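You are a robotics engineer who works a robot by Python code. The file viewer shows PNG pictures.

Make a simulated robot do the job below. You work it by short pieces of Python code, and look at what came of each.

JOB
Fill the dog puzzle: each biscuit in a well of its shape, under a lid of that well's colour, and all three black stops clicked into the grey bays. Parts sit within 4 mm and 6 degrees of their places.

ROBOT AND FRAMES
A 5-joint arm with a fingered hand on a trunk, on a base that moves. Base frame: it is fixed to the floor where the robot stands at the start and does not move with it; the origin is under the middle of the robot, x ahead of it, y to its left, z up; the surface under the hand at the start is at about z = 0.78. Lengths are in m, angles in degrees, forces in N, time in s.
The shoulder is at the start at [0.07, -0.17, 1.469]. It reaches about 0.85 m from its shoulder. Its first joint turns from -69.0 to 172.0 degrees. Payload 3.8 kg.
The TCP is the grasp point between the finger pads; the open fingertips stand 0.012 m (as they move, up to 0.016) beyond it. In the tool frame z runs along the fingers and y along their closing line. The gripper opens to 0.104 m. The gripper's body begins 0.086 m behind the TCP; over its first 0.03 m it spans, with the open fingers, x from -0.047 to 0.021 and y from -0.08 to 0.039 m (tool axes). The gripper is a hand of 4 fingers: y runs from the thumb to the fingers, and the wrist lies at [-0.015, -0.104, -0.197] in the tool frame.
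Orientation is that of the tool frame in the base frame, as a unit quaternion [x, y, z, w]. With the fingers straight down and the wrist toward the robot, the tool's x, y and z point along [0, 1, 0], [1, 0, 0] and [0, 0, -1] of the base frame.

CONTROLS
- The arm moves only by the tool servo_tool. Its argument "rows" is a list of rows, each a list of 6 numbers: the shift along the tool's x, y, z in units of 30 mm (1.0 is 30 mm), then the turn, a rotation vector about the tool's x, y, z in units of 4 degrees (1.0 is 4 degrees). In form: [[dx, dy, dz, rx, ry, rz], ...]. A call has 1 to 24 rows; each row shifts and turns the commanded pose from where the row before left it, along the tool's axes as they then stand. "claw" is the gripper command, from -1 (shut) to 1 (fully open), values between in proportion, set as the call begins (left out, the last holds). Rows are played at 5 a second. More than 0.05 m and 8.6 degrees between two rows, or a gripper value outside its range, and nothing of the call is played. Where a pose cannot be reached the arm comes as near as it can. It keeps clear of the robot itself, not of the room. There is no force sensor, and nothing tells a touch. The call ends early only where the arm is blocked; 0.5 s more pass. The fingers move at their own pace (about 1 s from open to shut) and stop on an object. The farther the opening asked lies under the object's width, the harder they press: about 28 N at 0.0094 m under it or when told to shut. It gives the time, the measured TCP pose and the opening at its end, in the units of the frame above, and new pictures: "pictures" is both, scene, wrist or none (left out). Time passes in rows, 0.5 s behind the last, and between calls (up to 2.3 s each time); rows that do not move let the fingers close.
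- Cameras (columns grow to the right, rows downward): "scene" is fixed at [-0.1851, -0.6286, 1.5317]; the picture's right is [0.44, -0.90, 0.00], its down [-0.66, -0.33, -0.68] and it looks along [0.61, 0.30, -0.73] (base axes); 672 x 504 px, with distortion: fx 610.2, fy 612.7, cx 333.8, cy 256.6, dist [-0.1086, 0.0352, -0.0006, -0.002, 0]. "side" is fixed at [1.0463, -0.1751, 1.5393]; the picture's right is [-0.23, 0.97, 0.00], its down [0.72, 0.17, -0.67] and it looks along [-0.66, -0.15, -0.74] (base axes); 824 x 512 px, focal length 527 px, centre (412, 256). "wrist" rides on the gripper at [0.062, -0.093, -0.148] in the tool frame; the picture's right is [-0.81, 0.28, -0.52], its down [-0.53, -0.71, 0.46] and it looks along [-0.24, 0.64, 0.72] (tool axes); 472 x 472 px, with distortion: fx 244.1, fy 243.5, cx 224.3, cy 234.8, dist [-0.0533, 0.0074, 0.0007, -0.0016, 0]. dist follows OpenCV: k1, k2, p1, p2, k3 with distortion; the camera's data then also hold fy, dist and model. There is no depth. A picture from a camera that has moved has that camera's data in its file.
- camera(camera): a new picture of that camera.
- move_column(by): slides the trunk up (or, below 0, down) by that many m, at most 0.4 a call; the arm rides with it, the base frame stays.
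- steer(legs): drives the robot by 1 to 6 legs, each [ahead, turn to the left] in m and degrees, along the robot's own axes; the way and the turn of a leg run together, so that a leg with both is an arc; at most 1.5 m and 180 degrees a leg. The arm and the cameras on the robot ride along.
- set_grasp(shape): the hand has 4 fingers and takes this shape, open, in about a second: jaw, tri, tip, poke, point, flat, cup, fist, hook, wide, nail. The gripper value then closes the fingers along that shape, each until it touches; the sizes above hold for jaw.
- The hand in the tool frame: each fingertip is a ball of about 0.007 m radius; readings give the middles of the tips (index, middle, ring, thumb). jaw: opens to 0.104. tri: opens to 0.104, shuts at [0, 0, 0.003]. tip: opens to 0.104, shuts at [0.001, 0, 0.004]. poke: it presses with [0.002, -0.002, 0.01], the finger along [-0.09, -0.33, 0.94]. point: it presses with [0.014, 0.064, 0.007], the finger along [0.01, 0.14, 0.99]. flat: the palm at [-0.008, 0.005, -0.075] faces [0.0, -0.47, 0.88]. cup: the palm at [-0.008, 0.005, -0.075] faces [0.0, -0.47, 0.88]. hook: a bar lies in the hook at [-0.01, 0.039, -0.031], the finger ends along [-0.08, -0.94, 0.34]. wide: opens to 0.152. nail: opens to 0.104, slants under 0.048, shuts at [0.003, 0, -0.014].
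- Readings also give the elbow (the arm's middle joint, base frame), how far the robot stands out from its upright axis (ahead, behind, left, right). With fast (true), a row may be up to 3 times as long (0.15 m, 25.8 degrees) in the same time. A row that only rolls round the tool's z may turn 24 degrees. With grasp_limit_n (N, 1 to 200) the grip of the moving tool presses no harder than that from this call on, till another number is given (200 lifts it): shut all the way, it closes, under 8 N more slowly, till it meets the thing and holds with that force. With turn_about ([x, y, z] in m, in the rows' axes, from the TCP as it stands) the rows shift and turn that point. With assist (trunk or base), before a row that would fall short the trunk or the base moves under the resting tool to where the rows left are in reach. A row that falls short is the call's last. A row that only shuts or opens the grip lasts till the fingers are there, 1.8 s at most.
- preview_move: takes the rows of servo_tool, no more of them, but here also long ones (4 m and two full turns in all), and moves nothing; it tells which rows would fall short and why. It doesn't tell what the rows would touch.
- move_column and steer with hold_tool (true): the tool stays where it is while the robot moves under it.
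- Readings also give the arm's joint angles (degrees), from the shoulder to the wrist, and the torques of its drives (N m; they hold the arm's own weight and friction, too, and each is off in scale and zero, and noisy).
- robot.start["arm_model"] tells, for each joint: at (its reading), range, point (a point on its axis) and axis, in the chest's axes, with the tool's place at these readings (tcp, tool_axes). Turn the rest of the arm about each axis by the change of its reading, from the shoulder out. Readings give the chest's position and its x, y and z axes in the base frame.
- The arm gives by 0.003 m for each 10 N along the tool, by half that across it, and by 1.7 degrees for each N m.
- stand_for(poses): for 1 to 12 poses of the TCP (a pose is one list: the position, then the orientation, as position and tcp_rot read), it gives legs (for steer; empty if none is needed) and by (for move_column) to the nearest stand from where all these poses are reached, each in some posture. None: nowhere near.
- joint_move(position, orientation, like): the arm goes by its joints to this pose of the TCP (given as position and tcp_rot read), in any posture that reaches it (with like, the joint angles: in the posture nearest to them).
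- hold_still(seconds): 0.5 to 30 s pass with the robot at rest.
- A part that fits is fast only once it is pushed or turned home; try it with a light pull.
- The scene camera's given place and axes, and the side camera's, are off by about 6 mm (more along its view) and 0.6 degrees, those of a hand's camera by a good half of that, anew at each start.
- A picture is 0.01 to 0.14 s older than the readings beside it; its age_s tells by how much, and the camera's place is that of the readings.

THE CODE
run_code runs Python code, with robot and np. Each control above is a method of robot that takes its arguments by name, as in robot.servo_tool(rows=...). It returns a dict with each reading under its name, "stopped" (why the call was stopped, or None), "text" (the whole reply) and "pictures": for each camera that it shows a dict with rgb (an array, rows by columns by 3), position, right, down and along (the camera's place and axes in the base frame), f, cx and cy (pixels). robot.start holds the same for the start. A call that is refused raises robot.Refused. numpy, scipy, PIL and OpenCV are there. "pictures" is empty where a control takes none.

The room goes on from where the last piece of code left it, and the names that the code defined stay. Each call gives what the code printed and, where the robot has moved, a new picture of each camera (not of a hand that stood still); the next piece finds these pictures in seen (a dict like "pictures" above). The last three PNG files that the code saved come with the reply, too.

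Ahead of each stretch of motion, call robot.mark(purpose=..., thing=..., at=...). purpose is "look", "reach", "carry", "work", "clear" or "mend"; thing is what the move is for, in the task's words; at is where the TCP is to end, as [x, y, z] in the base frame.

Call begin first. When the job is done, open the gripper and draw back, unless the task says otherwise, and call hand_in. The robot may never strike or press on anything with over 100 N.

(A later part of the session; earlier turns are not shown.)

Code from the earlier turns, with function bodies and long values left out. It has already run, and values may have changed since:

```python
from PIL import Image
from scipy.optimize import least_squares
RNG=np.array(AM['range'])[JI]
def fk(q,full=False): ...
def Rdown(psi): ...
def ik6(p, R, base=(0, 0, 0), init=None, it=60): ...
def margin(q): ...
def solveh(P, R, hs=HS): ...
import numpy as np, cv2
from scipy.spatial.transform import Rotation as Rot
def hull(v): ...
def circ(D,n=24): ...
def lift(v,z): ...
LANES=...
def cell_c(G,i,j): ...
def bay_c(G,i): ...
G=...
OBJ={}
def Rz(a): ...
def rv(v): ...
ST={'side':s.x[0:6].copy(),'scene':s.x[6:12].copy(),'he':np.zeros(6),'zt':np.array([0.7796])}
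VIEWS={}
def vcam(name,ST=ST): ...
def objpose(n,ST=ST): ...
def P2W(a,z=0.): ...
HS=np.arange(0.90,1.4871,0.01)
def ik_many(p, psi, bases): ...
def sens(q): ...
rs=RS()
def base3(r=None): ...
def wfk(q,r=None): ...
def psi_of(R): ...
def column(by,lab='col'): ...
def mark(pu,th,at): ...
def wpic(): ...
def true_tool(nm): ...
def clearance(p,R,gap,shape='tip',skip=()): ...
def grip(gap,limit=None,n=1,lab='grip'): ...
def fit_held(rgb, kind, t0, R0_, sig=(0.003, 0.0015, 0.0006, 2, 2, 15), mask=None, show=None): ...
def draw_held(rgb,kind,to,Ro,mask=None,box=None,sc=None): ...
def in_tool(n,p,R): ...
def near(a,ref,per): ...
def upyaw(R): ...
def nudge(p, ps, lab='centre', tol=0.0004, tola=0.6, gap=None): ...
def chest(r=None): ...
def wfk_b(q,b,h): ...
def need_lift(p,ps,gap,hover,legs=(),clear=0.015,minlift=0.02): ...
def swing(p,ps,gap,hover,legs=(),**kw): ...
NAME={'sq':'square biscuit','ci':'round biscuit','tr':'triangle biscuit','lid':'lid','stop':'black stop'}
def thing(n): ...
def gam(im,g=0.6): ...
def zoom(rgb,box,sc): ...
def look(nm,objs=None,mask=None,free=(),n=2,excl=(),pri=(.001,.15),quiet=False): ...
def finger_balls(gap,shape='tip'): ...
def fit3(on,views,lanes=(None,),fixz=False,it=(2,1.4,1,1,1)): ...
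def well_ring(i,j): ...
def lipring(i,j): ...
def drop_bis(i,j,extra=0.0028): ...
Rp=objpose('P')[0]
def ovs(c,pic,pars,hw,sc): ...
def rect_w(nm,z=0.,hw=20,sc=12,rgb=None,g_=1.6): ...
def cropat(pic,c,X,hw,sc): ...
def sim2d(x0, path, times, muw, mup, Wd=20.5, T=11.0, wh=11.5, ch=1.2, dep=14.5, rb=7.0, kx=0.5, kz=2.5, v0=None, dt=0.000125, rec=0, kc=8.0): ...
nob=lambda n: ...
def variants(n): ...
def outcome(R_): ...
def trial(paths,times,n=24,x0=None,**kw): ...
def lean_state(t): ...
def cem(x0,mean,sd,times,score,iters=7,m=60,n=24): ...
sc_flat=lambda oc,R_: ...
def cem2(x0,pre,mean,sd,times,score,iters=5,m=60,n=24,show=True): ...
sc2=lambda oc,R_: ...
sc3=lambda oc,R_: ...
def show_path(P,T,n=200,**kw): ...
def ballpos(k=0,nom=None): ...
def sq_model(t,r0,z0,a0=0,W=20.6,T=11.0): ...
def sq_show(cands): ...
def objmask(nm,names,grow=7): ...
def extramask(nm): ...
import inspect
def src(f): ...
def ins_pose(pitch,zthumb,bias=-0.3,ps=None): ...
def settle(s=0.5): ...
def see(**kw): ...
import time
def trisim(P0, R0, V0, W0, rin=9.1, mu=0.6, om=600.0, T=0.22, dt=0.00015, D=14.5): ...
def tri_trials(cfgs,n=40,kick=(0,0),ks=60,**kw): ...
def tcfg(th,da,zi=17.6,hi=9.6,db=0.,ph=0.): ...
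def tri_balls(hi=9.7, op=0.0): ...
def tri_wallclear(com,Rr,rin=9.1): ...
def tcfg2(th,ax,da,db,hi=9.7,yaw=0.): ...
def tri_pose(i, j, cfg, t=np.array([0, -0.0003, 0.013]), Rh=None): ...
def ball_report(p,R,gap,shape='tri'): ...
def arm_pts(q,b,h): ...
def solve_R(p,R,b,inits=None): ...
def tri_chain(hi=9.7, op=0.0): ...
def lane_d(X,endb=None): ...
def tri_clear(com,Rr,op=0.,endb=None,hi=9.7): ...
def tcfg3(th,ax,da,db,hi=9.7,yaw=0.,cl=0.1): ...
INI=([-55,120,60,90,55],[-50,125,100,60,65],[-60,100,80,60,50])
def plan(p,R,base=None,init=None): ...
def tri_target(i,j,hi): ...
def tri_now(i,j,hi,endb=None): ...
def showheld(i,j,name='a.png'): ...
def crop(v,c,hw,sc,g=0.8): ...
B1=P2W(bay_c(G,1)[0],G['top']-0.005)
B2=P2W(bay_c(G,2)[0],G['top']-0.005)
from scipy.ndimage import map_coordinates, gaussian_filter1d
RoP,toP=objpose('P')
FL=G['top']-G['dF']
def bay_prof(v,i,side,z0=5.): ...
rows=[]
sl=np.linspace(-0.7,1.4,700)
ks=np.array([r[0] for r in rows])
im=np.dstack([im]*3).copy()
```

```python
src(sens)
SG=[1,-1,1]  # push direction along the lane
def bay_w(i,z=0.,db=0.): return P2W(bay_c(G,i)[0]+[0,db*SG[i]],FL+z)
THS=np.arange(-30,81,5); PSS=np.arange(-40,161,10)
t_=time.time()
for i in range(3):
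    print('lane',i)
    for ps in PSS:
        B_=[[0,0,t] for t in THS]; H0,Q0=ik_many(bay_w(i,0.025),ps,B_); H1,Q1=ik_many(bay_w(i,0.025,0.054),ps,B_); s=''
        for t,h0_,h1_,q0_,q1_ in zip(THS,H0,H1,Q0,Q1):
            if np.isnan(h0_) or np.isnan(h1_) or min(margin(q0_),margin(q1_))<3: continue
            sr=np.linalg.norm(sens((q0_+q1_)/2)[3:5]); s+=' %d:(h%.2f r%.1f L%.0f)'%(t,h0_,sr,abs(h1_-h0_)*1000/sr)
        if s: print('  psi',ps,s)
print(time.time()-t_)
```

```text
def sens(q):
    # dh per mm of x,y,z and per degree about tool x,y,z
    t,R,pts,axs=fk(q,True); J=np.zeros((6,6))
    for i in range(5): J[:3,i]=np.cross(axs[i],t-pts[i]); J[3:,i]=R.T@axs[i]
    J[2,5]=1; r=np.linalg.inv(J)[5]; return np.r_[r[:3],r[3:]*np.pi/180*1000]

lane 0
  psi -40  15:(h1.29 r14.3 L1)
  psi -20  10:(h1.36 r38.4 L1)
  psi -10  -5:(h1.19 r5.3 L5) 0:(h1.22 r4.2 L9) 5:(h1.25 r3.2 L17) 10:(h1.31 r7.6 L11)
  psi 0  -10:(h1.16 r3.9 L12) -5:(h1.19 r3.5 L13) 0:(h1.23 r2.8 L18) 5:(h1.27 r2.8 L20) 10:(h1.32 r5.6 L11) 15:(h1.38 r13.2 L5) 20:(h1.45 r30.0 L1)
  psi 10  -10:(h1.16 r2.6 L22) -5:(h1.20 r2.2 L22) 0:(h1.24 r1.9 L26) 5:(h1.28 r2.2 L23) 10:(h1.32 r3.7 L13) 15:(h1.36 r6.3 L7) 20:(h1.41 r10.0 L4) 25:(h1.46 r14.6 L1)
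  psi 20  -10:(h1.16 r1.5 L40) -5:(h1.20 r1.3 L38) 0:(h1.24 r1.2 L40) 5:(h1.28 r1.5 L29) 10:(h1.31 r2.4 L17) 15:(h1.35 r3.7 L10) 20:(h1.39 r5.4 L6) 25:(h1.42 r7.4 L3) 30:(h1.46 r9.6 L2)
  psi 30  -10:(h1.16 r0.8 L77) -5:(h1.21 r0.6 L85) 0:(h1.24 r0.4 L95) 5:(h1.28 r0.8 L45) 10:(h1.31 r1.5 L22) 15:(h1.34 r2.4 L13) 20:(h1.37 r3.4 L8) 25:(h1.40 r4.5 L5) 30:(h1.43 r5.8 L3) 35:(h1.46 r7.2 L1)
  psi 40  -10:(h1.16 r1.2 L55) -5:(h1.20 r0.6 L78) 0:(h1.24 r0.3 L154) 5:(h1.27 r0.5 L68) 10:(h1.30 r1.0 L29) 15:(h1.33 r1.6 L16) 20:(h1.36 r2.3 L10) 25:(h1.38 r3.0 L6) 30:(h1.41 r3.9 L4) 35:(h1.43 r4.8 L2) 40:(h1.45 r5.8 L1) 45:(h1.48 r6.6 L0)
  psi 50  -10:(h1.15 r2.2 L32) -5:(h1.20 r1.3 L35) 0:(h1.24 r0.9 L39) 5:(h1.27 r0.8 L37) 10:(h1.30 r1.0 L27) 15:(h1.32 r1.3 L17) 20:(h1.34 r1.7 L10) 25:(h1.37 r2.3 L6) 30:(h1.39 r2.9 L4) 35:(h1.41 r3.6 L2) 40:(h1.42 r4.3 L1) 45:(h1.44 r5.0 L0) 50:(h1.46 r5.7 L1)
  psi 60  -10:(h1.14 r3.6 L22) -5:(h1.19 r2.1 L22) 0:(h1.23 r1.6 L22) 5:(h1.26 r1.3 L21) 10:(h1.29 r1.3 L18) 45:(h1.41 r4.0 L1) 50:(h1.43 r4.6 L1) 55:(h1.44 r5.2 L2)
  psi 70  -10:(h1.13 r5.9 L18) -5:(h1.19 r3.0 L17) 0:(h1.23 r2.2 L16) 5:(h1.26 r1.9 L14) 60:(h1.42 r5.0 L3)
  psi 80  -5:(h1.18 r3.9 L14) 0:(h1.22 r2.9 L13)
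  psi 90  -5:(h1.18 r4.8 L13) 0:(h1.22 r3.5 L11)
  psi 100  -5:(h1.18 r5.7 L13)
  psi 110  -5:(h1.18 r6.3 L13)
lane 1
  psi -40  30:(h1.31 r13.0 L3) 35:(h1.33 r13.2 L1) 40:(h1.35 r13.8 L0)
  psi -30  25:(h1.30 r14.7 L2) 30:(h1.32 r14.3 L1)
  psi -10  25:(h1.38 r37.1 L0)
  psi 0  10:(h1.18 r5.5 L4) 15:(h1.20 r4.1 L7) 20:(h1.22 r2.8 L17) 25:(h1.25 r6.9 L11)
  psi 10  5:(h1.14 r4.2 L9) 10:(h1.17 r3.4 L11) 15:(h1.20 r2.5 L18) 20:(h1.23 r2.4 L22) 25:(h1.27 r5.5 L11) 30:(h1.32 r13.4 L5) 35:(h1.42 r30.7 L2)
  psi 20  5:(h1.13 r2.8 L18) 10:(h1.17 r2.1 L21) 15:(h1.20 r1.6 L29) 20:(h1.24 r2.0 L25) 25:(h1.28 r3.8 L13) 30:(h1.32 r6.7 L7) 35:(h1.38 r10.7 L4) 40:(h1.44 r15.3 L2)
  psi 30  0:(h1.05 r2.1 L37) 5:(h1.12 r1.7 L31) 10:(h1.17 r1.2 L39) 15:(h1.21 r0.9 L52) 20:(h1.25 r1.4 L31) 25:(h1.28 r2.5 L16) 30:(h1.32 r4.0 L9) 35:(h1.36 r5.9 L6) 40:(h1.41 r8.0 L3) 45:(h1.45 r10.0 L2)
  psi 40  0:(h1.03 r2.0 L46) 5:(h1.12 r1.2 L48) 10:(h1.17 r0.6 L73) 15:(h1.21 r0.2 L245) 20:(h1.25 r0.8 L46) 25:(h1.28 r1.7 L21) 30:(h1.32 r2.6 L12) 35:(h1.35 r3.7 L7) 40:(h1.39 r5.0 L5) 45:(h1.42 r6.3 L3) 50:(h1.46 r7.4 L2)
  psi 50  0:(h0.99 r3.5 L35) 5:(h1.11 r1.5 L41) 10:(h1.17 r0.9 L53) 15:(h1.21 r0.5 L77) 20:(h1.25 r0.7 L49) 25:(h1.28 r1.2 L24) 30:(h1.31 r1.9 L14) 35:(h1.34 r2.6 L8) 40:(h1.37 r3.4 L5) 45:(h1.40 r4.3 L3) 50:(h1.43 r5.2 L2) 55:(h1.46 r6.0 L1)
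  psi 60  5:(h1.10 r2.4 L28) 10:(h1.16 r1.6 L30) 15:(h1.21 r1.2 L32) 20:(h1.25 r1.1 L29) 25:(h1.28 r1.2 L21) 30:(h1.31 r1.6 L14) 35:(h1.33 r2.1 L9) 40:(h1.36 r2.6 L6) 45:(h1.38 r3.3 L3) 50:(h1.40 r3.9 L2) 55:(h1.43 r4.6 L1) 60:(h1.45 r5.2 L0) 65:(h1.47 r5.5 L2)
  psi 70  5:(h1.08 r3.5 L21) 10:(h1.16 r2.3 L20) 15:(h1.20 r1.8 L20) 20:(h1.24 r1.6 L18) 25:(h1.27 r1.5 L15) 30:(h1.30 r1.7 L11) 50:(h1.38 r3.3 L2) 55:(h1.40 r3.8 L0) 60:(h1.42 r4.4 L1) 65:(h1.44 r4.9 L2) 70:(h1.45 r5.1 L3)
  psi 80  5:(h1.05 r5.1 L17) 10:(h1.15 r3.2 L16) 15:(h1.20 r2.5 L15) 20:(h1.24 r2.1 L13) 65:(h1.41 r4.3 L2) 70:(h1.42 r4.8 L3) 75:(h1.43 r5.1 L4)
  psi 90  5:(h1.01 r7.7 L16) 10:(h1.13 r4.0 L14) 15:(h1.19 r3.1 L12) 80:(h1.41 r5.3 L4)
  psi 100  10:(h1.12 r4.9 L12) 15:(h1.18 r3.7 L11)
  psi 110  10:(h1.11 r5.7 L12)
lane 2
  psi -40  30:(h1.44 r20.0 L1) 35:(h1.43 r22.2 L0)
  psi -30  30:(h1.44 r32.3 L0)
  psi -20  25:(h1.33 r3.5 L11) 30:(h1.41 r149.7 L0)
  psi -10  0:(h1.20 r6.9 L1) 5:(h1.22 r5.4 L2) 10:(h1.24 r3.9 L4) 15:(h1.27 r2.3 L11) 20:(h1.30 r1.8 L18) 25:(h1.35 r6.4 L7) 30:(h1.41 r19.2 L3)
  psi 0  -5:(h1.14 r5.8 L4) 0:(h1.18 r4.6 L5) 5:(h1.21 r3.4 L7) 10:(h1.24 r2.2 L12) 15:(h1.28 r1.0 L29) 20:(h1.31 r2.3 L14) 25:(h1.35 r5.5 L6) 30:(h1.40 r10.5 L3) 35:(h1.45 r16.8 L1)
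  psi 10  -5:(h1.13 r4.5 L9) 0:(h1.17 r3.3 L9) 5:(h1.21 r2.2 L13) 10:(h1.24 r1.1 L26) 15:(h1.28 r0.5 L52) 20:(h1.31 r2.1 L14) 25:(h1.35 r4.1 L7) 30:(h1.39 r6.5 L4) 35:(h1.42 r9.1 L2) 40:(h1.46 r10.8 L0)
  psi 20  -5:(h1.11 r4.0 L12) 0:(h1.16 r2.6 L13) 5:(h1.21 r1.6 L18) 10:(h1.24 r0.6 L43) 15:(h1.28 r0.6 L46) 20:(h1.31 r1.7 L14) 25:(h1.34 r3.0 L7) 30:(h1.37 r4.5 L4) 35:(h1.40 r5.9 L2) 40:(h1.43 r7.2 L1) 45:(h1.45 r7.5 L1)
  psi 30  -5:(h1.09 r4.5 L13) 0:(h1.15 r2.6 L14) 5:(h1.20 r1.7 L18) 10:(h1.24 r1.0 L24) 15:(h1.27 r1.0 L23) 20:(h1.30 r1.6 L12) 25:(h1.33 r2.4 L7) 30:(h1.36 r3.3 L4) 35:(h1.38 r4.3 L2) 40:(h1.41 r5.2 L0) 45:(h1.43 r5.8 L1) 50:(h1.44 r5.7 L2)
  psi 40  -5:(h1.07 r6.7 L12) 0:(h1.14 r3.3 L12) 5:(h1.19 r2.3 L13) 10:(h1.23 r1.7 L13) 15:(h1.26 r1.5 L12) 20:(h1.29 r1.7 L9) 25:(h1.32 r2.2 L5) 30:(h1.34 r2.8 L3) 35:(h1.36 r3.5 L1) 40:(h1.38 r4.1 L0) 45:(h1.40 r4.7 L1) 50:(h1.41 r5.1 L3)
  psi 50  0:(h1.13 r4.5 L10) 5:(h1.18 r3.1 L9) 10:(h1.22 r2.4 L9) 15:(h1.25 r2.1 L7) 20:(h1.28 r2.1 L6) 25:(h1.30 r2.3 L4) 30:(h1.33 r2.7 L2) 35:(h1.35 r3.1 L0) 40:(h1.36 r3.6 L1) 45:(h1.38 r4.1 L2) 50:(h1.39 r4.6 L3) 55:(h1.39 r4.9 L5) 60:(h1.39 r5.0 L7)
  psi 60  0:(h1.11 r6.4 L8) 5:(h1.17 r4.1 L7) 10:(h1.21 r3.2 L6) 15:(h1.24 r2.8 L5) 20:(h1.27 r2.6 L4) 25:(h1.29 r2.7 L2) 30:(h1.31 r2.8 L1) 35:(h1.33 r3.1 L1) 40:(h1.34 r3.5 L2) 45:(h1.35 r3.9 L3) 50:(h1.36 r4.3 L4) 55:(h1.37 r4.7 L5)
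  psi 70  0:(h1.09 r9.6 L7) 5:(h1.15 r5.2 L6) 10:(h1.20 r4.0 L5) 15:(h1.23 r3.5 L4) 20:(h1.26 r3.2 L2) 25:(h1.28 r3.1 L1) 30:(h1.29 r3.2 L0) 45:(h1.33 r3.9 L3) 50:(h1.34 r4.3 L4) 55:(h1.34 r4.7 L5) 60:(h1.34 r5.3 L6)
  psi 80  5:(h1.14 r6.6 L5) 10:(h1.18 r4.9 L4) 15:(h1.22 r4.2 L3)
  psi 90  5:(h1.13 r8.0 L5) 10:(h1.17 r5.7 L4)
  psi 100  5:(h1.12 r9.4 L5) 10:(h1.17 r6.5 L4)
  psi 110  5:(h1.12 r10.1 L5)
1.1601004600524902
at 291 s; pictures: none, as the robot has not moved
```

```python
import itertools, functools
t_=time.time()
yP=np.degrees(ST['P'][2]); LY=yP+90; zt=ST['zt'][0]
THS=np.arange(-40,96,2.5); B_=[[0,0,t] for t in THS]; PSS=np.arange(10,106,5)
def feat(th,q,h):
    t,R=fk(q); return np.r_[th,h,t,Rot.from_matrix(R).as_quat(),q]
PL={}
for i in range(3):
    o=[]
    for ps in PSS:
        H0,Q0=ik_many(bay_w(i,0.025),ps,B_); H1,Q1=ik_many(bay_w(i,0.025,0.054),ps,B_)
        for t,h0_,h1_,q0_,q1_ in zip(THS,H0,H1,Q0,Q1):
            if np.isnan(h0_) or np.isnan(h1_) or min(margin(q0_),margin(q1_))<3.5 or h0_>1.435: continue
            sr=np.linalg.norm(sens((q0_+q1_)/2)[3:5]); L_=abs(h1_-h0_)*1000/sr
            if 2.6<sr<9 and L_<7: o.append(dict(i=i,ps=ps,th=t,h=h0_,sr=sr,L=L_,f=feat(t,q0_,h0_),fe=feat(t,q1_,h0_),pen=0.15*L_+0.02*abs(ps-LY)))
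    PL[i]=o; print(i,len(o))
PARTS=['R1','R2','R3','G1','G2','G3','B1','B2','B3','K1','K2','K3']; PK={}
for n in PARTS:
    c=np.r_[ST[n][:2],zt+0.026]
    for ps in PSS:
        o=[]
        for k in (-1,0,1):
            pp=ps+near(np.degrees(ST[n][2])-LY,0,180)+180*k
            if not -75<pp<175: continue
            H,Q=ik_many(c,pp,B_)
            for t,h,q in zip(THS,H,Q):
                if not np.isnan(h) and margin(q)>4 and 1.02<h<1.43 and np.linalg.norm(sens(q)[3:5])<16: o.append((pp,feat(t,q,h)))
        PK[n,ps]=o
    print(n,{int(ps):(int(min(x[1][0] for x in PK[n,ps])),int(max(x[1][0] for x in PK[n,ps]))) for ps in PSS[::2] if PK[n,ps]})
print(time.time()-t_)
```

```text
0 51
1 63
2 182
R1 {10: (22, 70), 20: (22, 77), 30: (25, 90), 40: (25, 95), 50: (27, 95), 60: (27, 95), 70: (27, 40), 80: (30, 37), 90: (30, 35), 100: (30, 62)}
R2 {40: (52, 55), 50: (30, 45), 60: (-15, 42), 70: (-15, 37), 80: (-10, 32), 90: (-5, 30), 100: (-2, 30)}
R3 {50: (20, 27), 60: (7, 37), 70: (-22, 35), 80: (-22, 35), 90: (-20, 32), 100: (-17, 35)}
G1 {10: (22, 75), 20: (25, 75), 30: (27, 77), 40: (30, 75), 50: (30, 45), 60: (32, 40), 70: (32, 35)}
G2 {30: (57, 60), 40: (45, 65), 50: (10, 67), 60: (7, 65), 70: (10, 62), 80: (12, 65), 90: (15, 65), 100: (17, 65)}
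G3 {10: (27, 80), 20: (27, 85), 30: (30, 95), 40: (30, 45), 50: (30, 42), 60: (32, 67), 70: (32, 85), 80: (37, 82), 90: (57, 70), 100: (57, 62)}
B1 {20: (35, 40), 30: (30, 52), 40: (25, 57), 50: (15, 62), 60: (15, 67), 70: (17, 75), 80: (17, 35), 90: (17, 32), 100: (20, 30)}
B2 {10: (-2, 47), 20: (0, 45), 30: (2, 47), 40: (5, 45), 50: (7, 42), 60: (12, 40), 70: (15, 37)}
B3 {10: (-2, -2), 50: (22, 25), 60: (10, 22), 70: (-15, 30), 80: (-17, 32), 90: (-17, 42), 100: (-15, 40)}
K1 {30: (70, 87), 40: (55, 82), 50: (25, 85), 60: (25, 85), 70: (27, 82), 80: (30, 80), 90: (32, 80), 100: (35, 82)}
K2 {10: (20, 27), 60: (80, 80), 70: (50, 62), 80: (35, 57), 90: (0, 55), 100: (-2, 57)}
K3 {10: (2, 2), 20: (-22, 5), 30: (-25, 7), 40: (-27, 15), 50: (-27, 17), 60: (-27, 22), 70: (-25, 30), 80: (-25, 40), 90: (-22, 42), 100: (-20, 42)}
8.792622566223145
at 291 s; pictures: none, as the robot has not moved
```

```python
def tcost(A,B):
    # A (n,k), B (m,k) -> seconds
    dth=np.abs(A[:,None,0]-B[None,:,0]); c=(dth>0.6)*(1.5+dth/22)
    d=np.linalg.norm(A[:,None,2:5]-B[None,:,2:5],axis=-1); ang=2*np.degrees(np.arccos(np.clip(np.abs(A[:,5:9]@B[:,5:9].T),0,1)))
    dq=np.abs(A[:,None,9:]-B[None,:,9:]).max(-1)
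    c=c+0.8+np.maximum(np.maximum(d/0.17,ang/32),dq/40)
    top=np.maximum(A[:,None,1]+0.045,B[None,:,1]+0.03); return c+(2*top-A[:,None,1]-B[None,:,1])/0.08
ALL=[o for i in range(3) for o in PL[i]]; IDX={i:[k for k,o in enumerate(ALL) if o['i']==i] for i in range(3)}
def search(start_f,counts,used,lanes_order=None):
    FE=np.array([o['fe'] for o in ALL]+[start_f]); CM={}
    for n in PARTS:
        if n in used: continue
        M=np.full((len(FE),len(ALL)),1e3); A_=np.zeros(M.shape,int)
        for ps in PSS:
            if not PK[n,ps]: continue
            F=np.array([x[1] for x in PK[n,ps]]); c1=tcost(FE,F); ks=[k for k,o in enumerate(ALL) if o['ps']==ps]
            if not ks: continue
            c2=tcost(F,np.array([ALL[k]['f'] for k in ks]))+np.array([ALL[k]['pen']*(n[0]!='K') for k in ks]); tot=c1[:,:,None]+c2[None]; M[:,ks]=tot.min(1); A_[:,ks]=tot.argmin(1)
        CM[n]=(M,A_)
    ORD=['RGBK','GBRK','BRGK']; v0=np.full(len(FE),1e4); v0[-1]=0
    layer={(tuple(counts),frozenset(used)):(v0,[None]*len(FE))}
    for step in range(12-sum(counts)):
        nx={}
        for (cn,us),(v,bk) in layer.items():
            act=np.nonzero(v<v.min()+8)[0]
            for i in range(3):
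                if cn[i]==4: continue
                for n in PARTS:
                    if n in us or n[0]!=ORD[i][cn[i]]: continue
                    key=(tuple(c+(k==i) for k,c in enumerate(cn)),us|{n}); T_=v[act,None]+CM[n][0][np.ix_(act,IDX[i])]; am=T_.argmin(0); mv=T_.min(0)
                    if key not in nx: nx[key]=(np.full(len(FE),1e4),[None]*len(FE))
                    w,b2=nx[key]
                    for k,a,m in zip(IDX[i],am,mv):
                        if m<w[k]: w[k]=m; b2[k]=(bk[act[a]],n,k,CM[n][1][act[a],k])
        keys=sorted(nx,key=lambda k:nx[k][0].min())[:600]; layer={k:nx[k] for k in keys}
    v,bk=list(layer.values())[0]; node=bk[int(v.argmin())]; seq=[]
    while node: seq.append(node[1:]); node=node[0]
    out=[]
    for n,k,a in seq[::-1]:
        o=ALL[k]; pp,f=PK[n,o['ps']][a]; out.append(dict(n=n,lane=o['i'],thp=f[0],psp=pp,th=o['th'],ps=o['ps']))
        print(n,'pick th %.1f psi %.0f h %.2f m%.0f'%(f[0],pp,f[1],margin(f[9:])),'-> lane',o['i'],'th %.1f psi %.0f h %.2f r %.1f L %.1f m%.0f'%(o['th'],o['ps'],o['h'],o['sr'],o['L'],margin(o['f'][9:])))
    print('total',v.min()); return out
print([LANES[i] for i in range(3)])
t_=time.time(); SEQ=search(feat(15.,rs.q,chest()[0][2]),(0,0,0),set()); print(time.time()-t_)
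```

```text
[{'k': -1, 's': 1, 'wells': ['ci', 'sq', 'tr'], 'col': 'bgr'}, {'k': 0, 's': -1, 'wells': ['sq', 'tr', 'ci'], 'col': 'rbg'}, {'k': 1, 's': 1, 'wells': ['tr', 'ci', 'sq'], 'col': 'grb'}]
B2 pick th 15.0 psi 64 h 1.08 m12 -> lane 2 th 15.0 psi 60 h 1.24 r 2.8 L 5.0 m9
R2 pick th 15.0 psi -1 h 1.20 m12 -> lane 2 th 15.0 psi 85 h 1.21 r 4.5 L 2.7 m4
G1 pick th 42.5 psi 89 h 1.18 m8 -> lane 1 th 42.5 psi 35 h 1.42 r 7.0 L 3.2 m16
B3 pick th 42.5 psi 3 h 1.43 m19 -> lane 1 th 80.0 psi 90 h 1.41 r 5.3 L 4.5 m5
G3 pick th 80.0 psi 91 h 1.41 m6 -> lane 2 th 35.0 psi 15 h 1.41 r 7.2 L 1.9 m20
R3 pick th 35.0 psi -24 h 1.41 m23 -> lane 0 th 62.5 psi 70 h 1.42 r 5.2 L 3.8 m6
G2 pick th 62.5 psi 23 h 1.38 m25 -> lane 0 th 62.5 psi 70 h 1.42 r 5.2 L 3.8 m6
K1 pick th 62.5 psi 50 h 1.29 m14 -> lane 2 th 62.5 psi 75 h 1.32 r 5.6 L 6.4 m6
R1 pick th 62.5 psi 88 h 1.33 m5 -> lane 1 th 40.0 psi 40 h 1.39 r 5.0 L 4.6 m13
K3 pick th 40.0 psi 33 h 1.40 m17 -> lane 1 th 75.0 psi 85 h 1.42 r 5.0 L 3.6 m6
B1 pick th 75.0 psi 85 h 1.43 m6 -> lane 0 th 62.5 psi 70 h 1.42 r 5.2 L 3.8 m6
K2 pick th 62.5 psi -27 h 1.43 m25 -> lane 0 th 62.5 psi 70 h 1.42 r 5.2 L 3.8 m6
total 120.62832733314079
6.576750993728638
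at 291 s; pictures: none, as the robot has not moved
```

```python
KN=dict(lid=0.0250,stop=0.0275); rs.placed={0:[],1:[],2:[]}
def placed_all(): return [n for v in rs.placed.values() for n in v]
def placedmask(nm):
    c=vcam(nm); m=np.zeros(VIEWS[nm]['cam'].rgb.shape[:2],np.uint8)
    for n in placed_all():
        Ro,to=objpose(n); k=OBJ[n]['kind']; inbay=k=='stop' or OBJ[n].get('inbay'); L=(0.0275 if k=='stop' else 0.0265); W=0.0222 if inbay else 0.0162
        o=np.array([(L,W),(L,-W),(-L,-W),(-L,W)])
        for X in (np.vstack([lift(o,0.0102),lift(o,0.004)]),np.vstack([lift(circ(0.021),0.004),lift(circ(0.021),0.029 if k=='lid' else 0.033)])):
            X=X@Ro.T+to; q_=(X-c.p)@c.R
            if (q_[:,2]<0.03).any() or (np.hypot(q_[:,0],q_[:,1])/q_[:,2]).max()>1.9: continue
            cv2.fillConvexPoly(m,np.round(hull(c.proj(X))).astype(np.int32),1)
    return cv2.dilate(m,np.ones((3,3)))>0
def extramask(nm): return placedmask(nm)
def see(**kw):
    if rs.log[-1][0] in('col','steer'): settle()
    rs.nv+=1; rs.view='w%d'%rs.nv; return look(rs.view,excl=placed_all(),**kw)
def BW(i,a,b,z): return bay_w(i)+Rp@np.array([a,b,z])/1000
def part_pick_pose(n,ps): return np.r_[ST[n][:2],zt+KN[OBJ[n]['kind']]]-Rdown(ps)[:,1]*0.00145
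def nominal_held(n,psp):
    k=OBJ[n]['kind']; return dict(kind=k,n=n,t=np.array([0,0.00145,KN[k]]),R=Rdown(psp).T@Rz(ST[n][2]))
def ins_frame(i,ps,s,phi,h=None,sb=0,phb=0.):
    # tool orientation with the part's edge toward s*a low (and its end toward sb*b low), and that edge's middle (or corner) in the tool
    h=h or rs.held; yw=near(LY,upyaw(Rdown(ps)@h['R']),180); Rl=Rp@rv(np.radians([-sb*phb,s*phi,0]))@Rp.T; Ro=Rl@Rz(np.radians(yw)); R=Ro@h['R'].T
    W,L=(G['lidW'],G['lidL']) if h['kind']=='lid' else (G['stW'],G['stL'])
    return R,h['t']+R.T@Rl@Rp@[s*W/2,sb*L/2,0]
def wfk_x(q,bh): return wfk(q) if bh is None else wfk_b(q,bh[0],bh[1])
def ikp(pt,target,Rt,q0,bh=None,wrot=(0.1,0.1,0.1),wyaw=1.0):
    def f(q):
        p,R=wfk_x(q,bh); w=np.degrees(Rot.from_matrix(R@Rt.T).as_rotvec()); return np.r_[(p+R@pt-target)*1000,w*[wrot[0],wrot[1],wyaw]]
    return least_squares(f,q0,diff_step=1e-5).x
def part_in_bay(i,p,R,h=None):
    h=h or rs.held; c=Rp.T@(p+R@h['t']-bay_w(i))*1000; Ro=R@h['R']; Rr=Rp.T@Ro@Rz(-np.radians(near(LY,upyaw(Ro),180)))@Rp
    return c,np.degrees(Rot.from_matrix(Rr).as_rotvec())
LIDW=[(19.3,16.5,0),(19.3,7.4,4),(22.8,6.9,3),(22.6,0.9,3)]
def lid_path(i,R,pt,s,q0,bh=None,dp=0,dR=np.eye(3),way=LIDW,start=None):
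    qs=[q0]; prev=start if start is not None else BW(i,s*way[0][0],0,way[0][1])
    for a,z,n in way[1:]:
        T=BW(i,s*a,0,z)
        for k in range(1,n+1): qs.append(ikp(pt,prev+(T-prev)*k/n-dp,dR.T@R,qs[-1],bh))
        prev=T
    return qs
def balls3(gap): y=gap/2+0.0075; return np.array([[0.009,y,0.0039],[-0.009,y,0.0039],[0,-y,0.0032]])
def push_path(i,q0,b0,b1,gap=0.024,bh=None,dp=0,zb=21.5,a0=0.,verbose=True):
    # b0,b1: knob's start and end along the push (mm from the bay's middle)
    d=Rp[:,1]*SG[i]; Bt=balls3(gap); p0,R0_=wfk_x(q0,bh); dirs=(balls3(0.0127)-[0,0.00145,0])@R0_.T; k=int(np.argmin(dirs[:,:2]@d[:2]/np.linalg.norm(dirs[:,:2],axis=1)))
    FB=finger_balls(gap,'tri'); st=Rp.T@(p0+dp+R0_@Bt[k]-bay_w(i))*1000; st[1]*=SG[i]; D=b1-b0
    way=[np.array([st[0],st[1],st[2]]),np.array([(st[0]+a0)/2,min(st[1],b0-18),(st[2]+zb)/2]),np.array([a0,b0-16.3,zb])]+[np.array([a0,b0-15.3+D*f_,zb]) for f_ in (0.05,0.15,0.29,0.44,0.59,0.73,0.85,0.94,0.985,1)]
    qs=[q0]; rep=[]
    for w in way:
        T=BW(i,w[0],w[1]*SG[i],w[2])-dp; Rq=wfk_x(qs[-1],bh)[1]; kb=BW(i,0,max(b0,w[1]+15.3)*SG[i],0)-dp
        def g(q):
            p,R=wfk_x(q,bh); X=p+FB[:,:3]@R.T; low=((X[:,2]-FB[:,3]+np.atleast_1d(dp)[-1]-(zt+G['top']))*1000).min(); o=np.linalg.norm((p+Bt@R.T-kb)[:,:2],axis=1)*1000-15.3; o[k]=99
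            return p,R,low,o.min()
        def f(q):
            p,R,low,oth=g(q); e=(p+R@Bt[k]-T)*1000
            return np.r_[e[:2]*3,e[2]*0.5,np.degrees(Rot.from_matrix(R@Rq.T).as_rotvec())*0.25,np.degrees(Rot.from_matrix(R@R0_.T).as_rotvec())*0.04,np.degrees(R[:2,2])*0.06,2*min(0,low-2.5),min(0,oth-2),np.minimum(0,np.minimum(q-RNG[:,0],RNG[:,1]-q)-2.5)]
        qs.append(least_squares(f,qs[-1],diff_step=1e-5).x); p,R,low,oth=g(qs[-1]); rep.append((((p+R@Bt[k]-T)[2]*1000+w[2]),low,oth,np.degrees(np.arccos(-R[2,2])),margin(qs[-1]),np.linalg.norm((p+R@Bt[k]-T)[:2])*1000))
    rep=np.array(rep)
    if verbose: print('push with',['index','middle','thumb'][k],'ball z %.1f..%.1f, over top >%.1f, others >%.1f, lean <%.1f, margin %.1f, xy err %.2f'%(rep[2:,0].min(),rep[2:,0].max(),rep[:,1].min(),rep[2:,2].min(),rep[:,3].max(),rep[:,4].min(),rep[:,5].max()))
    return qs,k,rep
def solve_near(p,R,b):
    H,Q=ik_many(p,psi_of(R),[b]); ini=[np.r_[Q[0],H[0]]] if not np.isnan(H[0]) else []
    for x0 in ini+[np.r_[q,1.2] for q in INI]:
        x,ok=ik6(p,R,b,x0)
        if ok and margin(x[:5])>1 and x[5]>0.95: return x
def try_lid(st,h=None,b=None):
    h=h or nominal_held(st['n'],st['psp']); i=st['lane']; b=(0,0,st['th']) if b is None else b
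    for s in (1,-1):
        R,pt=ins_frame(i,st['ps'],s,8.,h); p=BW(i,s*21.8,0,8)-R@pt; x=solve_near(p,R,b)
        if x is None: print(s,'no ik'); continue
        bh=(b,x[5]); q0=ikp(pt,BW(i,s*LIDW[0][0],0,LIDW[0][1]),R,x[:5],bh); qs=lid_path(i,R,pt,s,q0,bh)
        print('side',s,'h %.3f margin %.1f'%(x[5],min(margin(q) for q in qs)),[np.round(part_in_bay(i,*wfk_x(qs[k],bh),h)[1],1).tolist() for k in (0,4,7,10)]); push_path(i,qs[-1],0,53.5,bh=bh)
t_=time.time()
for st in SEQ:
    if st['n'][0]!='K': print(st); try_lid(st)
print(time.time()-t_)
```

```text
{'n': 'B2', 'lane': 2, 'thp': np.float64(15.0), 'psp': np.float64(64.20416273788749), 'th': np.float64(15.0), 'ps': np.int64(60)}
side 1 h 1.229 margin 6.3 [[1.7, 9.9, 0.1], [0.3, 8.3, 0.0], [-0.3, 7.6, -0.0], [-1.4, 6.6, -0.1]]
push with thumb ball z 21.6..22.4, over top >2.4, others >8.4, lean <6.5, margin 6.4, xy err 0.00
side -1 h 1.270 margin 11.0 [[1.2, -6.0, -0.1], [-0.4, -8.8, 0.0], [-0.1, -8.1, 0.0], [-1.1, -10.3, 0.1]]
push with thumb ball z 21.6..22.4, over top >2.5, others >8.4, lean <24.4, margin 11.3, xy err 0.02
{'n': 'R2', 'lane': 2, 'thp': np.float64(15.0), 'psp': np.float64(-0.7019149106152582), 'th': np.float64(15.0), 'ps': np.int64(85)}
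side 1 h 1.187 margin 3.1 [[1.1, 9.4, 0.1], [0.3, 8.3, 0.0], [-0.2, 7.7, -0.0], [-0.8, 7.0, -0.1]]
push with thumb ball z 21.5..21.5, over top >2.7, others >8.4, lean <7.4, margin 3.2, xy err 0.00
side -1 h 1.249 margin 4.6 [[0.9, -6.8, -0.1], [-0.4, -8.5, 0.0], [-0.0, -8.1, 0.0], [-1.0, -9.3, 0.1]]
push with thumb ball z 22.1..24.4, over top >2.4, others >8.4, lean <23.0, margin 4.4, xy err 0.01
{'n': 'G1', 'lane': 1, 'thp': np.float64(42.5), 'psp': np.float64(89.46509566490633), 'th': np.float64(42.5), 'ps': np.int64(35)}
side 1 h 1.389 margin 5.4 [[-1.6, 10.2, -0.1], [-0.0, 8.1, -0.0], [0.2, 7.7, 0.0], [0.9, 6.4, 0.1]]
push with index ball z 21.7..21.9, over top >2.5, others >1.1, lean <6.7, margin 5.1, xy err 0.10
side -1 h 1.511 margin 30.7 [[-0.0, -7.6, 0.0], [0.0, -8.2, -0.0], [-0.0, -8.0, 0.0], [0.0, -8.4, -0.0]]
push with index ball z 21.5..21.9, over top >2.5, others >0.9, lean <14.4, margin 32.5, xy err 0.12
{'n': 'B3', 'lane': 1, 'thp': np.float64(42.5), 'psp': np.float64(2.5010890968344626), 'th': np.float64(80.0), 'ps': np.int64(90)}
1 no ik
side -1 h 1.460 margin 10.6 [[0.0, -6.8, 0.0], [-0.0, -8.4, -0.0], [-0.0, -8.1, -0.0], [-0.0, -9.1, -0.0]]
push with middle ball z 22.5..23.0, over top >2.4, others >4.9, lean <9.6, margin 13.1, xy err 0.00
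{'n': 'G3', 'lane': 2, 'thp': np.float64(80.0), 'psp': np.float64(90.65582561537475), 'th': np.float64(35.0), 'ps': np.int64(15)}
side 1 h 1.380 margin 5.5 [[-0.3, 10.8, -0.0], [-0.0, 8.3, -0.0], [0.1, 7.6, 0.0], [0.3, 6.2, 0.0]]
push with thumb ball z 21.5..23.0, over top >2.4, others >14.9, lean <6.2, margin 10.9, xy err 0.00
side -1 h 1.495 margin 36.1 [[0.1, -7.4, -0.0], [-0.1, -8.3, 0.0], [-0.0, -8.0, 0.0], [-0.2, -8.7, 0.0]]
push with thumb ball z 21.5..21.6, over top >3.5, others >15.0, lean <11.5, margin 30.0, xy err 0.18
{'n': 'R3', 'lane': 0, 'thp': np.float64(35.0), 'psp': np.float64(-23.72419538523809), 'th': np.float64(62.5), 'ps': np.int64(70)}
1 no ik
side -1 h 1.471 margin 15.9 [[0.7, -6.9, -0.0], [-0.2, -8.3, 0.0], [-0.1, -8.1, 0.0], [-0.7, -9.0, 0.0]]
push with thumb ball z 21.5..22.5, over top >2.4, others >8.7, lean <9.4, margin 13.9, xy err 0.00
{'n': 'G2', 'lane': 0, 'thp': np.float64(62.5), 'psp': np.float64(23.1788108063393), 'th': np.float64(62.5), 'ps': np.int64(70)}
1 no ik
side -1 h 1.471 margin 15.9 [[0.7, -6.9, -0.0], [-0.2, -8.3, 0.0], [-0.1, -8.1, 0.0], [-0.7, -9.0, 0.0]]
push with thumb ball z 21.5..22.5, over top >2.4, others >8.7, lean <9.4, margin 13.9, xy err 0.00
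{'n': 'R1', 'lane': 1, 'thp': np.float64(62.5), 'psp': np.float64(88.15562030528173), 'th': np.float64(40.0), 'ps': np.int64(40)}
side 1 h 1.371 margin 3.7 [[-2.0, 11.1, -0.1], [-0.0, 8.1, -0.0], [0.3, 7.6, 0.0], [1.2, 5.9, 0.1]]
push with index ball z 21.8..22.1, over top >2.5, others >1.7, lean <8.4, margin 2.6, xy err 0.04
side -1 h 1.452 margin 21.8 [[-0.2, -7.4, 0.0], [0.1, -8.2, -0.0], [0.0, -8.0, -0.0], [0.1, -8.6, -0.0]]
push with index ball z 21.5..21.8, over top >2.5, others >1.5, lean <10.6, margin 21.4, xy err 0.06
{'n': 'B1', 'lane': 0, 'thp': np.float64(75.0), 'psp': np.float64(84.50102614220924), 'th': np.float64(62.5), 'ps': np.int64(70)}
1 no ik
side -1 h 1.471 margin 15.9 [[0.7, -6.9, -0.0], [-0.2, -8.3, 0.0], [-0.1, -8.1, 0.0], [-0.7, -9.0, 0.0]]
push with thumb ball z 21.5..22.5, over top >2.4, others >8.7, lean <9.4, margin 13.9, xy err 0.00
15.492961406707764
at 291 s; pictures: none, as the robot has not moved
```

```python
def ik_manyR(p,Rw,bases):
    bases=np.asarray(bases,float); th=np.radians(bases[:,2]); d=np.array(p[:2])-bases[:,:2]
    Pl=np.c_[np.cos(th)*d[:,0]+np.sin(th)*d[:,1],-np.sin(th)*d[:,0]+np.cos(th)*d[:,1],np.full(len(th),p[2])]
    R=np.array([Rz(-t)@Rw for t in th]); o=solveh(Pl,R,HS); H=np.full(len(th),np.nan); Q=np.full((len(th),5),np.nan)
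    o=o[(o[:,2]<-20)&(o[:,3]>30)]; o=o[np.argsort(o[:,1])]; H[o[:,0].astype(int)]=o[:,1]; Q[o[:,0].astype(int)]=o[:,2:7]
    return H,Q
def make_PL(bxy=(0,0)):
    global PL,ALL,IDX
    B_=[[bxy[0],bxy[1],t] for t in THS]; PL={}
    for i in range(3):
        o=[]
        for ps in PSS[PSS>=35]:
            for s in (1,-1):
                R=Rp@rv(np.radians([0,s*8.,0]))@Rp.T@Rdown(ps); H0,Q0=ik_manyR(BW(i,s*3.7,0,29),R,B_); H1,Q1=ik_manyR(BW(i,0,SG[i]*58,25),R,B_)
                for t,h0_,h1_,q0_,q1_ in zip(THS,H0,H1,Q0,Q1):
                    if np.isnan(h0_) or np.isnan(h1_) or min(margin(q0_),margin(q1_))<4.5 or h0_>1.445: continue
                    sv=sens((q0_+q1_)/2)[3:5]; sr=np.linalg.norm(sv); w=R[:,:2]@(sv/sr**2*(h0_-h1_)*1000); L_=np.linalg.norm(w); tilt=np.degrees(np.arccos(-(rv(np.radians(w))@R)[2,2]))
                    if 2.8<sr<25 and L_<8 and tilt<12: o.append(dict(i=i,ps=ps,s=s,th=t,h=h0_,sr=sr,L=L_,tilt=tilt,f=feat(t,q0_,h0_),fe=feat(t,q1_,h0_),pen=0.1*L_+0.02*abs(ps-LY)+0.1*max(0,tilt-8)))
        PL[i]=o; print(i,len(o),sorted({(o_['s'],int(o_['ps'])) for o_ in o}))
    ALL=[o for i in range(3) for o in PL[i]]; IDX={i:[k for k,o in enumerate(ALL) if o['i']==i] for i in range(3)}
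make_PL()
exec(inspect.getsource(search).replace("th=o['th'],ps=o['ps']))","th=o['th'],ps=o['ps'],s=o['s']))").replace("'-> lane',o['i'],","'-> lane',o['i'],'side',o['s'],'tilt %.0f'%o['tilt'],"))
t_=time.time(); SEQ=search(feat(15.,rs.q,chest()[0][2]),(0,0,0),set()); print(time.time()-t_)
```

```text
0 38 [(-1, 50), (-1, 55), (-1, 60), (-1, 65), (-1, 70), (-1, 75), (-1, 80), (-1, 85), (1, 35), (1, 40), (1, 45), (1, 50), (1, 55), (1, 60)]
1 110 [(-1, 35), (-1, 40), (-1, 45), (-1, 50), (-1, 55), (-1, 60), (-1, 65), (-1, 70), (-1, 75), (-1, 80), (-1, 85), (-1, 90), (1, 35), (1, 40), (1, 45), (1, 50), (1, 55), (1, 60), (1, 65), (1, 70), (1, 75), (1, 80), (1, 85)]
2 184 [(-1, 35), (-1, 40), (-1, 45), (-1, 50), (-1, 55), (-1, 60), (-1, 65), (-1, 70), (-1, 75), (-1, 80), (-1, 85), (1, 35), (1, 40), (1, 45), (1, 50), (1, 55), (1, 60), (1, 65), (1, 70), (1, 75), (1, 80), (1, 85), (1, 90), (1, 95), (1, 100), (1, 105)]
B2 pick th 15.0 psi 64 h 1.08 m12 -> lane 2 side 1 tilt 6 th 15.0 psi 60 h 1.22 r 3.7 L 3.7 m7
R2 pick th 15.0 psi -11 h 1.22 m10 -> lane 2 side 1 tilt 6 th 15.0 psi 75 h 1.20 r 4.9 L 2.5 m5
G3 pick th 42.5 psi 126 h 1.21 m5 -> lane 2 side 1 tilt 10 th 42.5 psi 50 h 1.34 r 3.7 L 1.9 m5
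G1 pick th 42.5 psi 89 h 1.18 m8 -> lane 1 side 1 tilt 12 th 42.5 psi 35 h 1.38 r 4.1 L 4.2 m8
B3 pick th 42.5 psi 3 h 1.43 m19 -> lane 1 side -1 tilt 12 th 72.5 psi 90 h 1.44 r 5.0 L 3.9 m6
R1 pick th 72.5 psi 83 h 1.37 m9 -> lane 0 side 1 tilt 5 th 37.5 psi 35 h 1.42 r 4.4 L 2.6 m6
R3 pick th 37.5 psi -34 h 1.43 m18 -> lane 1 side -1 tilt 3 th 37.5 psi 60 h 1.37 r 3.1 L 5.3 m11
K3 pick th 37.5 psi 33 h 1.40 m16 -> lane 2 side -1 tilt 4 th 62.5 psi 85 h 1.34 r 5.3 L 5.0 m5
K1 pick th 62.5 psi 40 h 1.30 m15 -> lane 1 side 1 tilt 6 th 62.5 psi 65 h 1.41 r 4.4 L 2.2 m5
G2 pick th 62.5 psi 13 h 1.40 m27 -> lane 0 side 1 tilt 12 th 62.5 psi 60 h 1.41 r 5.3 L 3.6 m5
B1 pick th 62.5 psi 65 h 1.43 m12 -> lane 0 side 1 tilt 10 th 57.5 psi 50 h 1.44 r 5.5 L 2.2 m8
K2 pick th 57.5 psi -22 h 1.42 m28 -> lane 0 side -1 tilt 6 th 57.5 psi 75 h 1.44 r 5.1 L 1.7 m7
total 118.81326404438582
10.470868825912476
at 291 s; pictures: none, as the robot has not moved
```

```python
GAPO=0.032
def turn_to(th): d=th-base3()[2]; return [(0,d)] if abs(d)>1.2 else []
def fetch_part(n,ps,th,last,go_down=True):
    legs=turn_to(th); p=part_pick_pose(n,ps); c=clearance(p,ps,GAPO,'tri',skip=[n]); print(n,'clearance',c); assert c[0][0]>4
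    dh=need_lift(p,ps,GAPO,0.03,legs,clear=0.012); mark('clear',last,wfk(rs.q)[0]+rs.dp+[0,0,dh]); column(dh)
    mark('reach',thing(n),p); swing(p,ps,GAPO,1.0,legs,grasp_limit_n=200)
    see(); print('part check',fit3(n,[rs.view],fixz=True) if n in VIEWS[rs.view]['objs'] else 'not seen')
    by=nudge(p,ps,tol=0.0025,tola=2.0)
    if go_down: column(by); return at_part(n)
    return by
def at_part(n):
    rgb=see(); pT,RT=true_tool(rs.view); t0,R0h=in_tool(n,pT,RT); print('part in tool',np.round(t0*1000,1),rs.r['finger_gap'])
    Image.fromarray(gam(draw_held(rgb,OBJ[n]['kind'],t0,R0h))).save('a.png'); return t0,R0h
st=SEQ[0]; t0,R0h=fetch_part(st['n'],st['psp'],st['thp'],NAME['tr'])
```

```text
B2 clearance [(30.9, 'K2'), (45.5, 'P')]
[col] t 292 [ 0.4904 -0.3314  0.8528] psi 100.4 err [ 2.6 -4.2 -0.5] h 1.106 gap 0.0193
[swing] t 294 [ 0.5455 -0.4761  0.8359] psi 64.2 err [ 2.8 -4.  -0.4] h 1.106 gap 0.0297
  w138 K1:9 K2:6 G1:8 G2:5 G3:9 R1:7 B2:7 B3:7 P0:10 P1:8 P2:7 | true [ 0.5446 -0.4758  0.8378] psi 64.15 -cmd [ 1.9 -3.7  1.4] [ 0.17 -0.28 -0.06]
part check (array([ 0.05, -0.03, -0.  ]), array([0.11, 0.11, 0.  ]), 1)
correction mm [ 0.21 -0.61] deg 0.06
[col] t 295 [ 0.5456 -0.4766  0.8074] psi 64.1 err [ 2.9 -4.5  2.1] h 1.075 gap 0.0297
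  w139 K1:11 K2:6 G1:9 G2:6 R1:9 B2:9 B3:8 P0:14 P1:12 P2:9 | true [ 0.5456 -0.4761  0.8062] psi 64.25 -cmd [ 3.  -4.   0.9] [ 0.06 -0.37  0.05]
part in tool [ 0.7  0.8 24.3] 0.0297
at 296 s; pictures: scene, wrist, side, a.png
```

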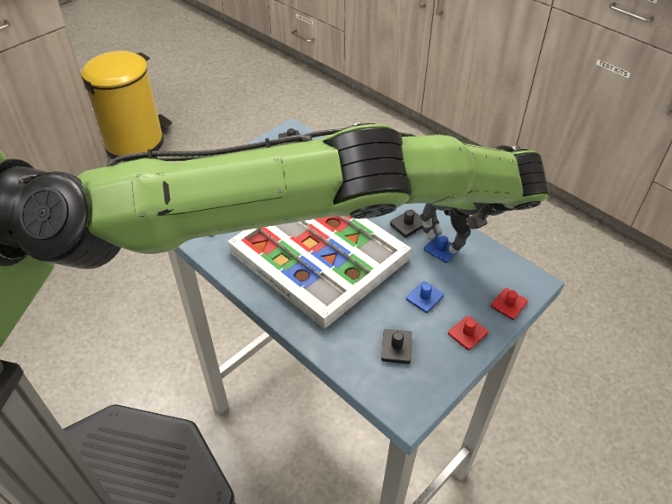

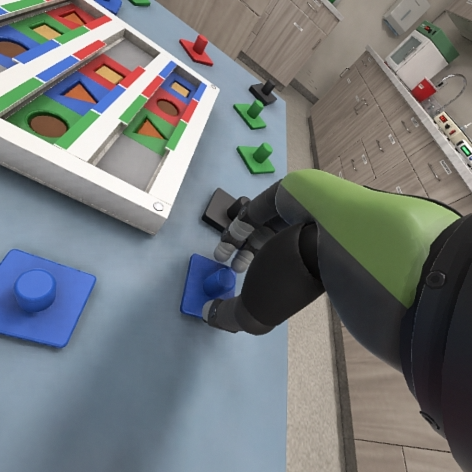

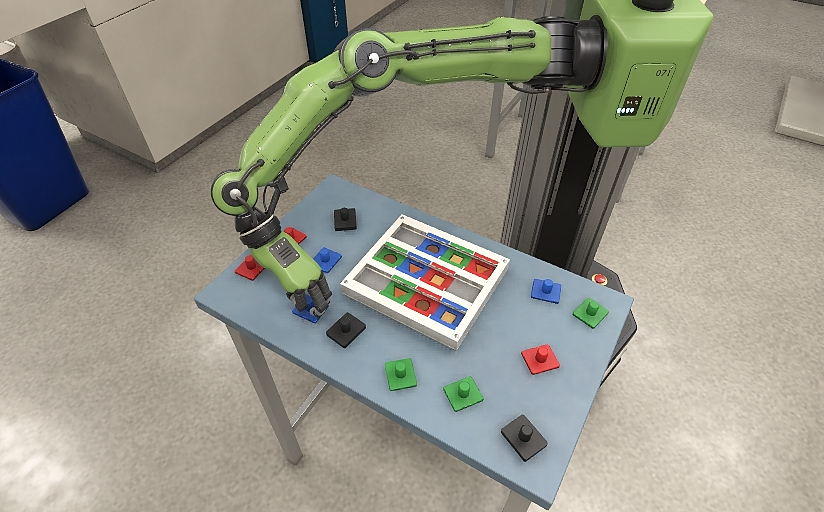

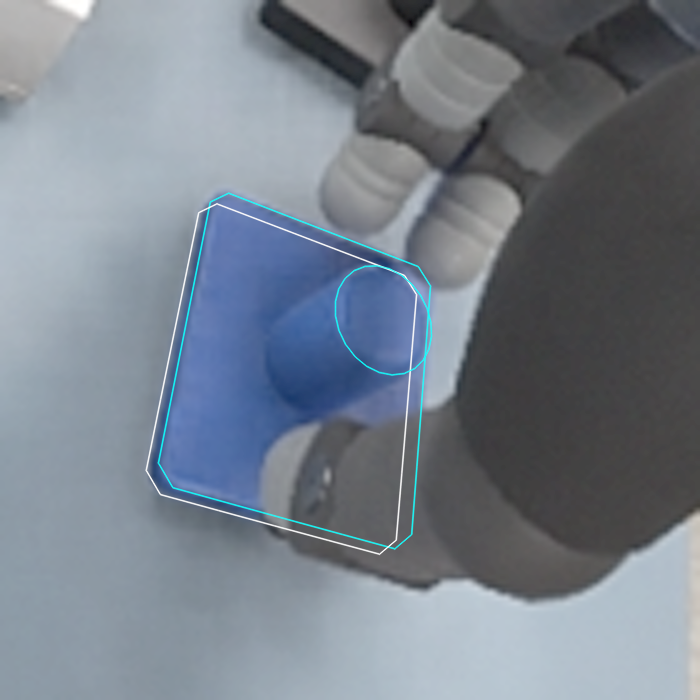

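```python
def grip_part(n,t0,R0h,limit=4):
    k=OBJ[n]['kind']; grip(0.006,limit,n=2); rgb=wpic()['rgb']; rs.rgb_g=rgb
    t0=t0.copy(); t0[:2]=[0,0.0012]+(R0h@[0,0,-0.021])[:2]
    t,R=fit_held(rgb,k,t0,R0h,(.002,.002,.0003,.5,.5,5),show='a.png'); rs.held=dict(kind=k,t=t,R=R,n=n); OBJ[n]['gone']=True
grip_part('B2',t0,R0h)
```

```text
[grip] t 297 [ 0.547  -0.4769  0.8061] psi 64.2 err [ 4.3 -4.8  0.8] h 1.075 gap 0.0111
[0.0096, 0.0132, 0.0036] [-0.0087, 0.0134, 0.0043] [0.0008, -0.0127, 0.0029]
held lid t mm [ 0.34  1.12 24.37] change [-0.01  0.05  0.08] [0.16 0.74 1.15] sd [0.23 0.28 0.28] [0.42 0.41 0.3 ] rms 8.4
at 297 s; pictures: scene, wrist, side, a.png
```

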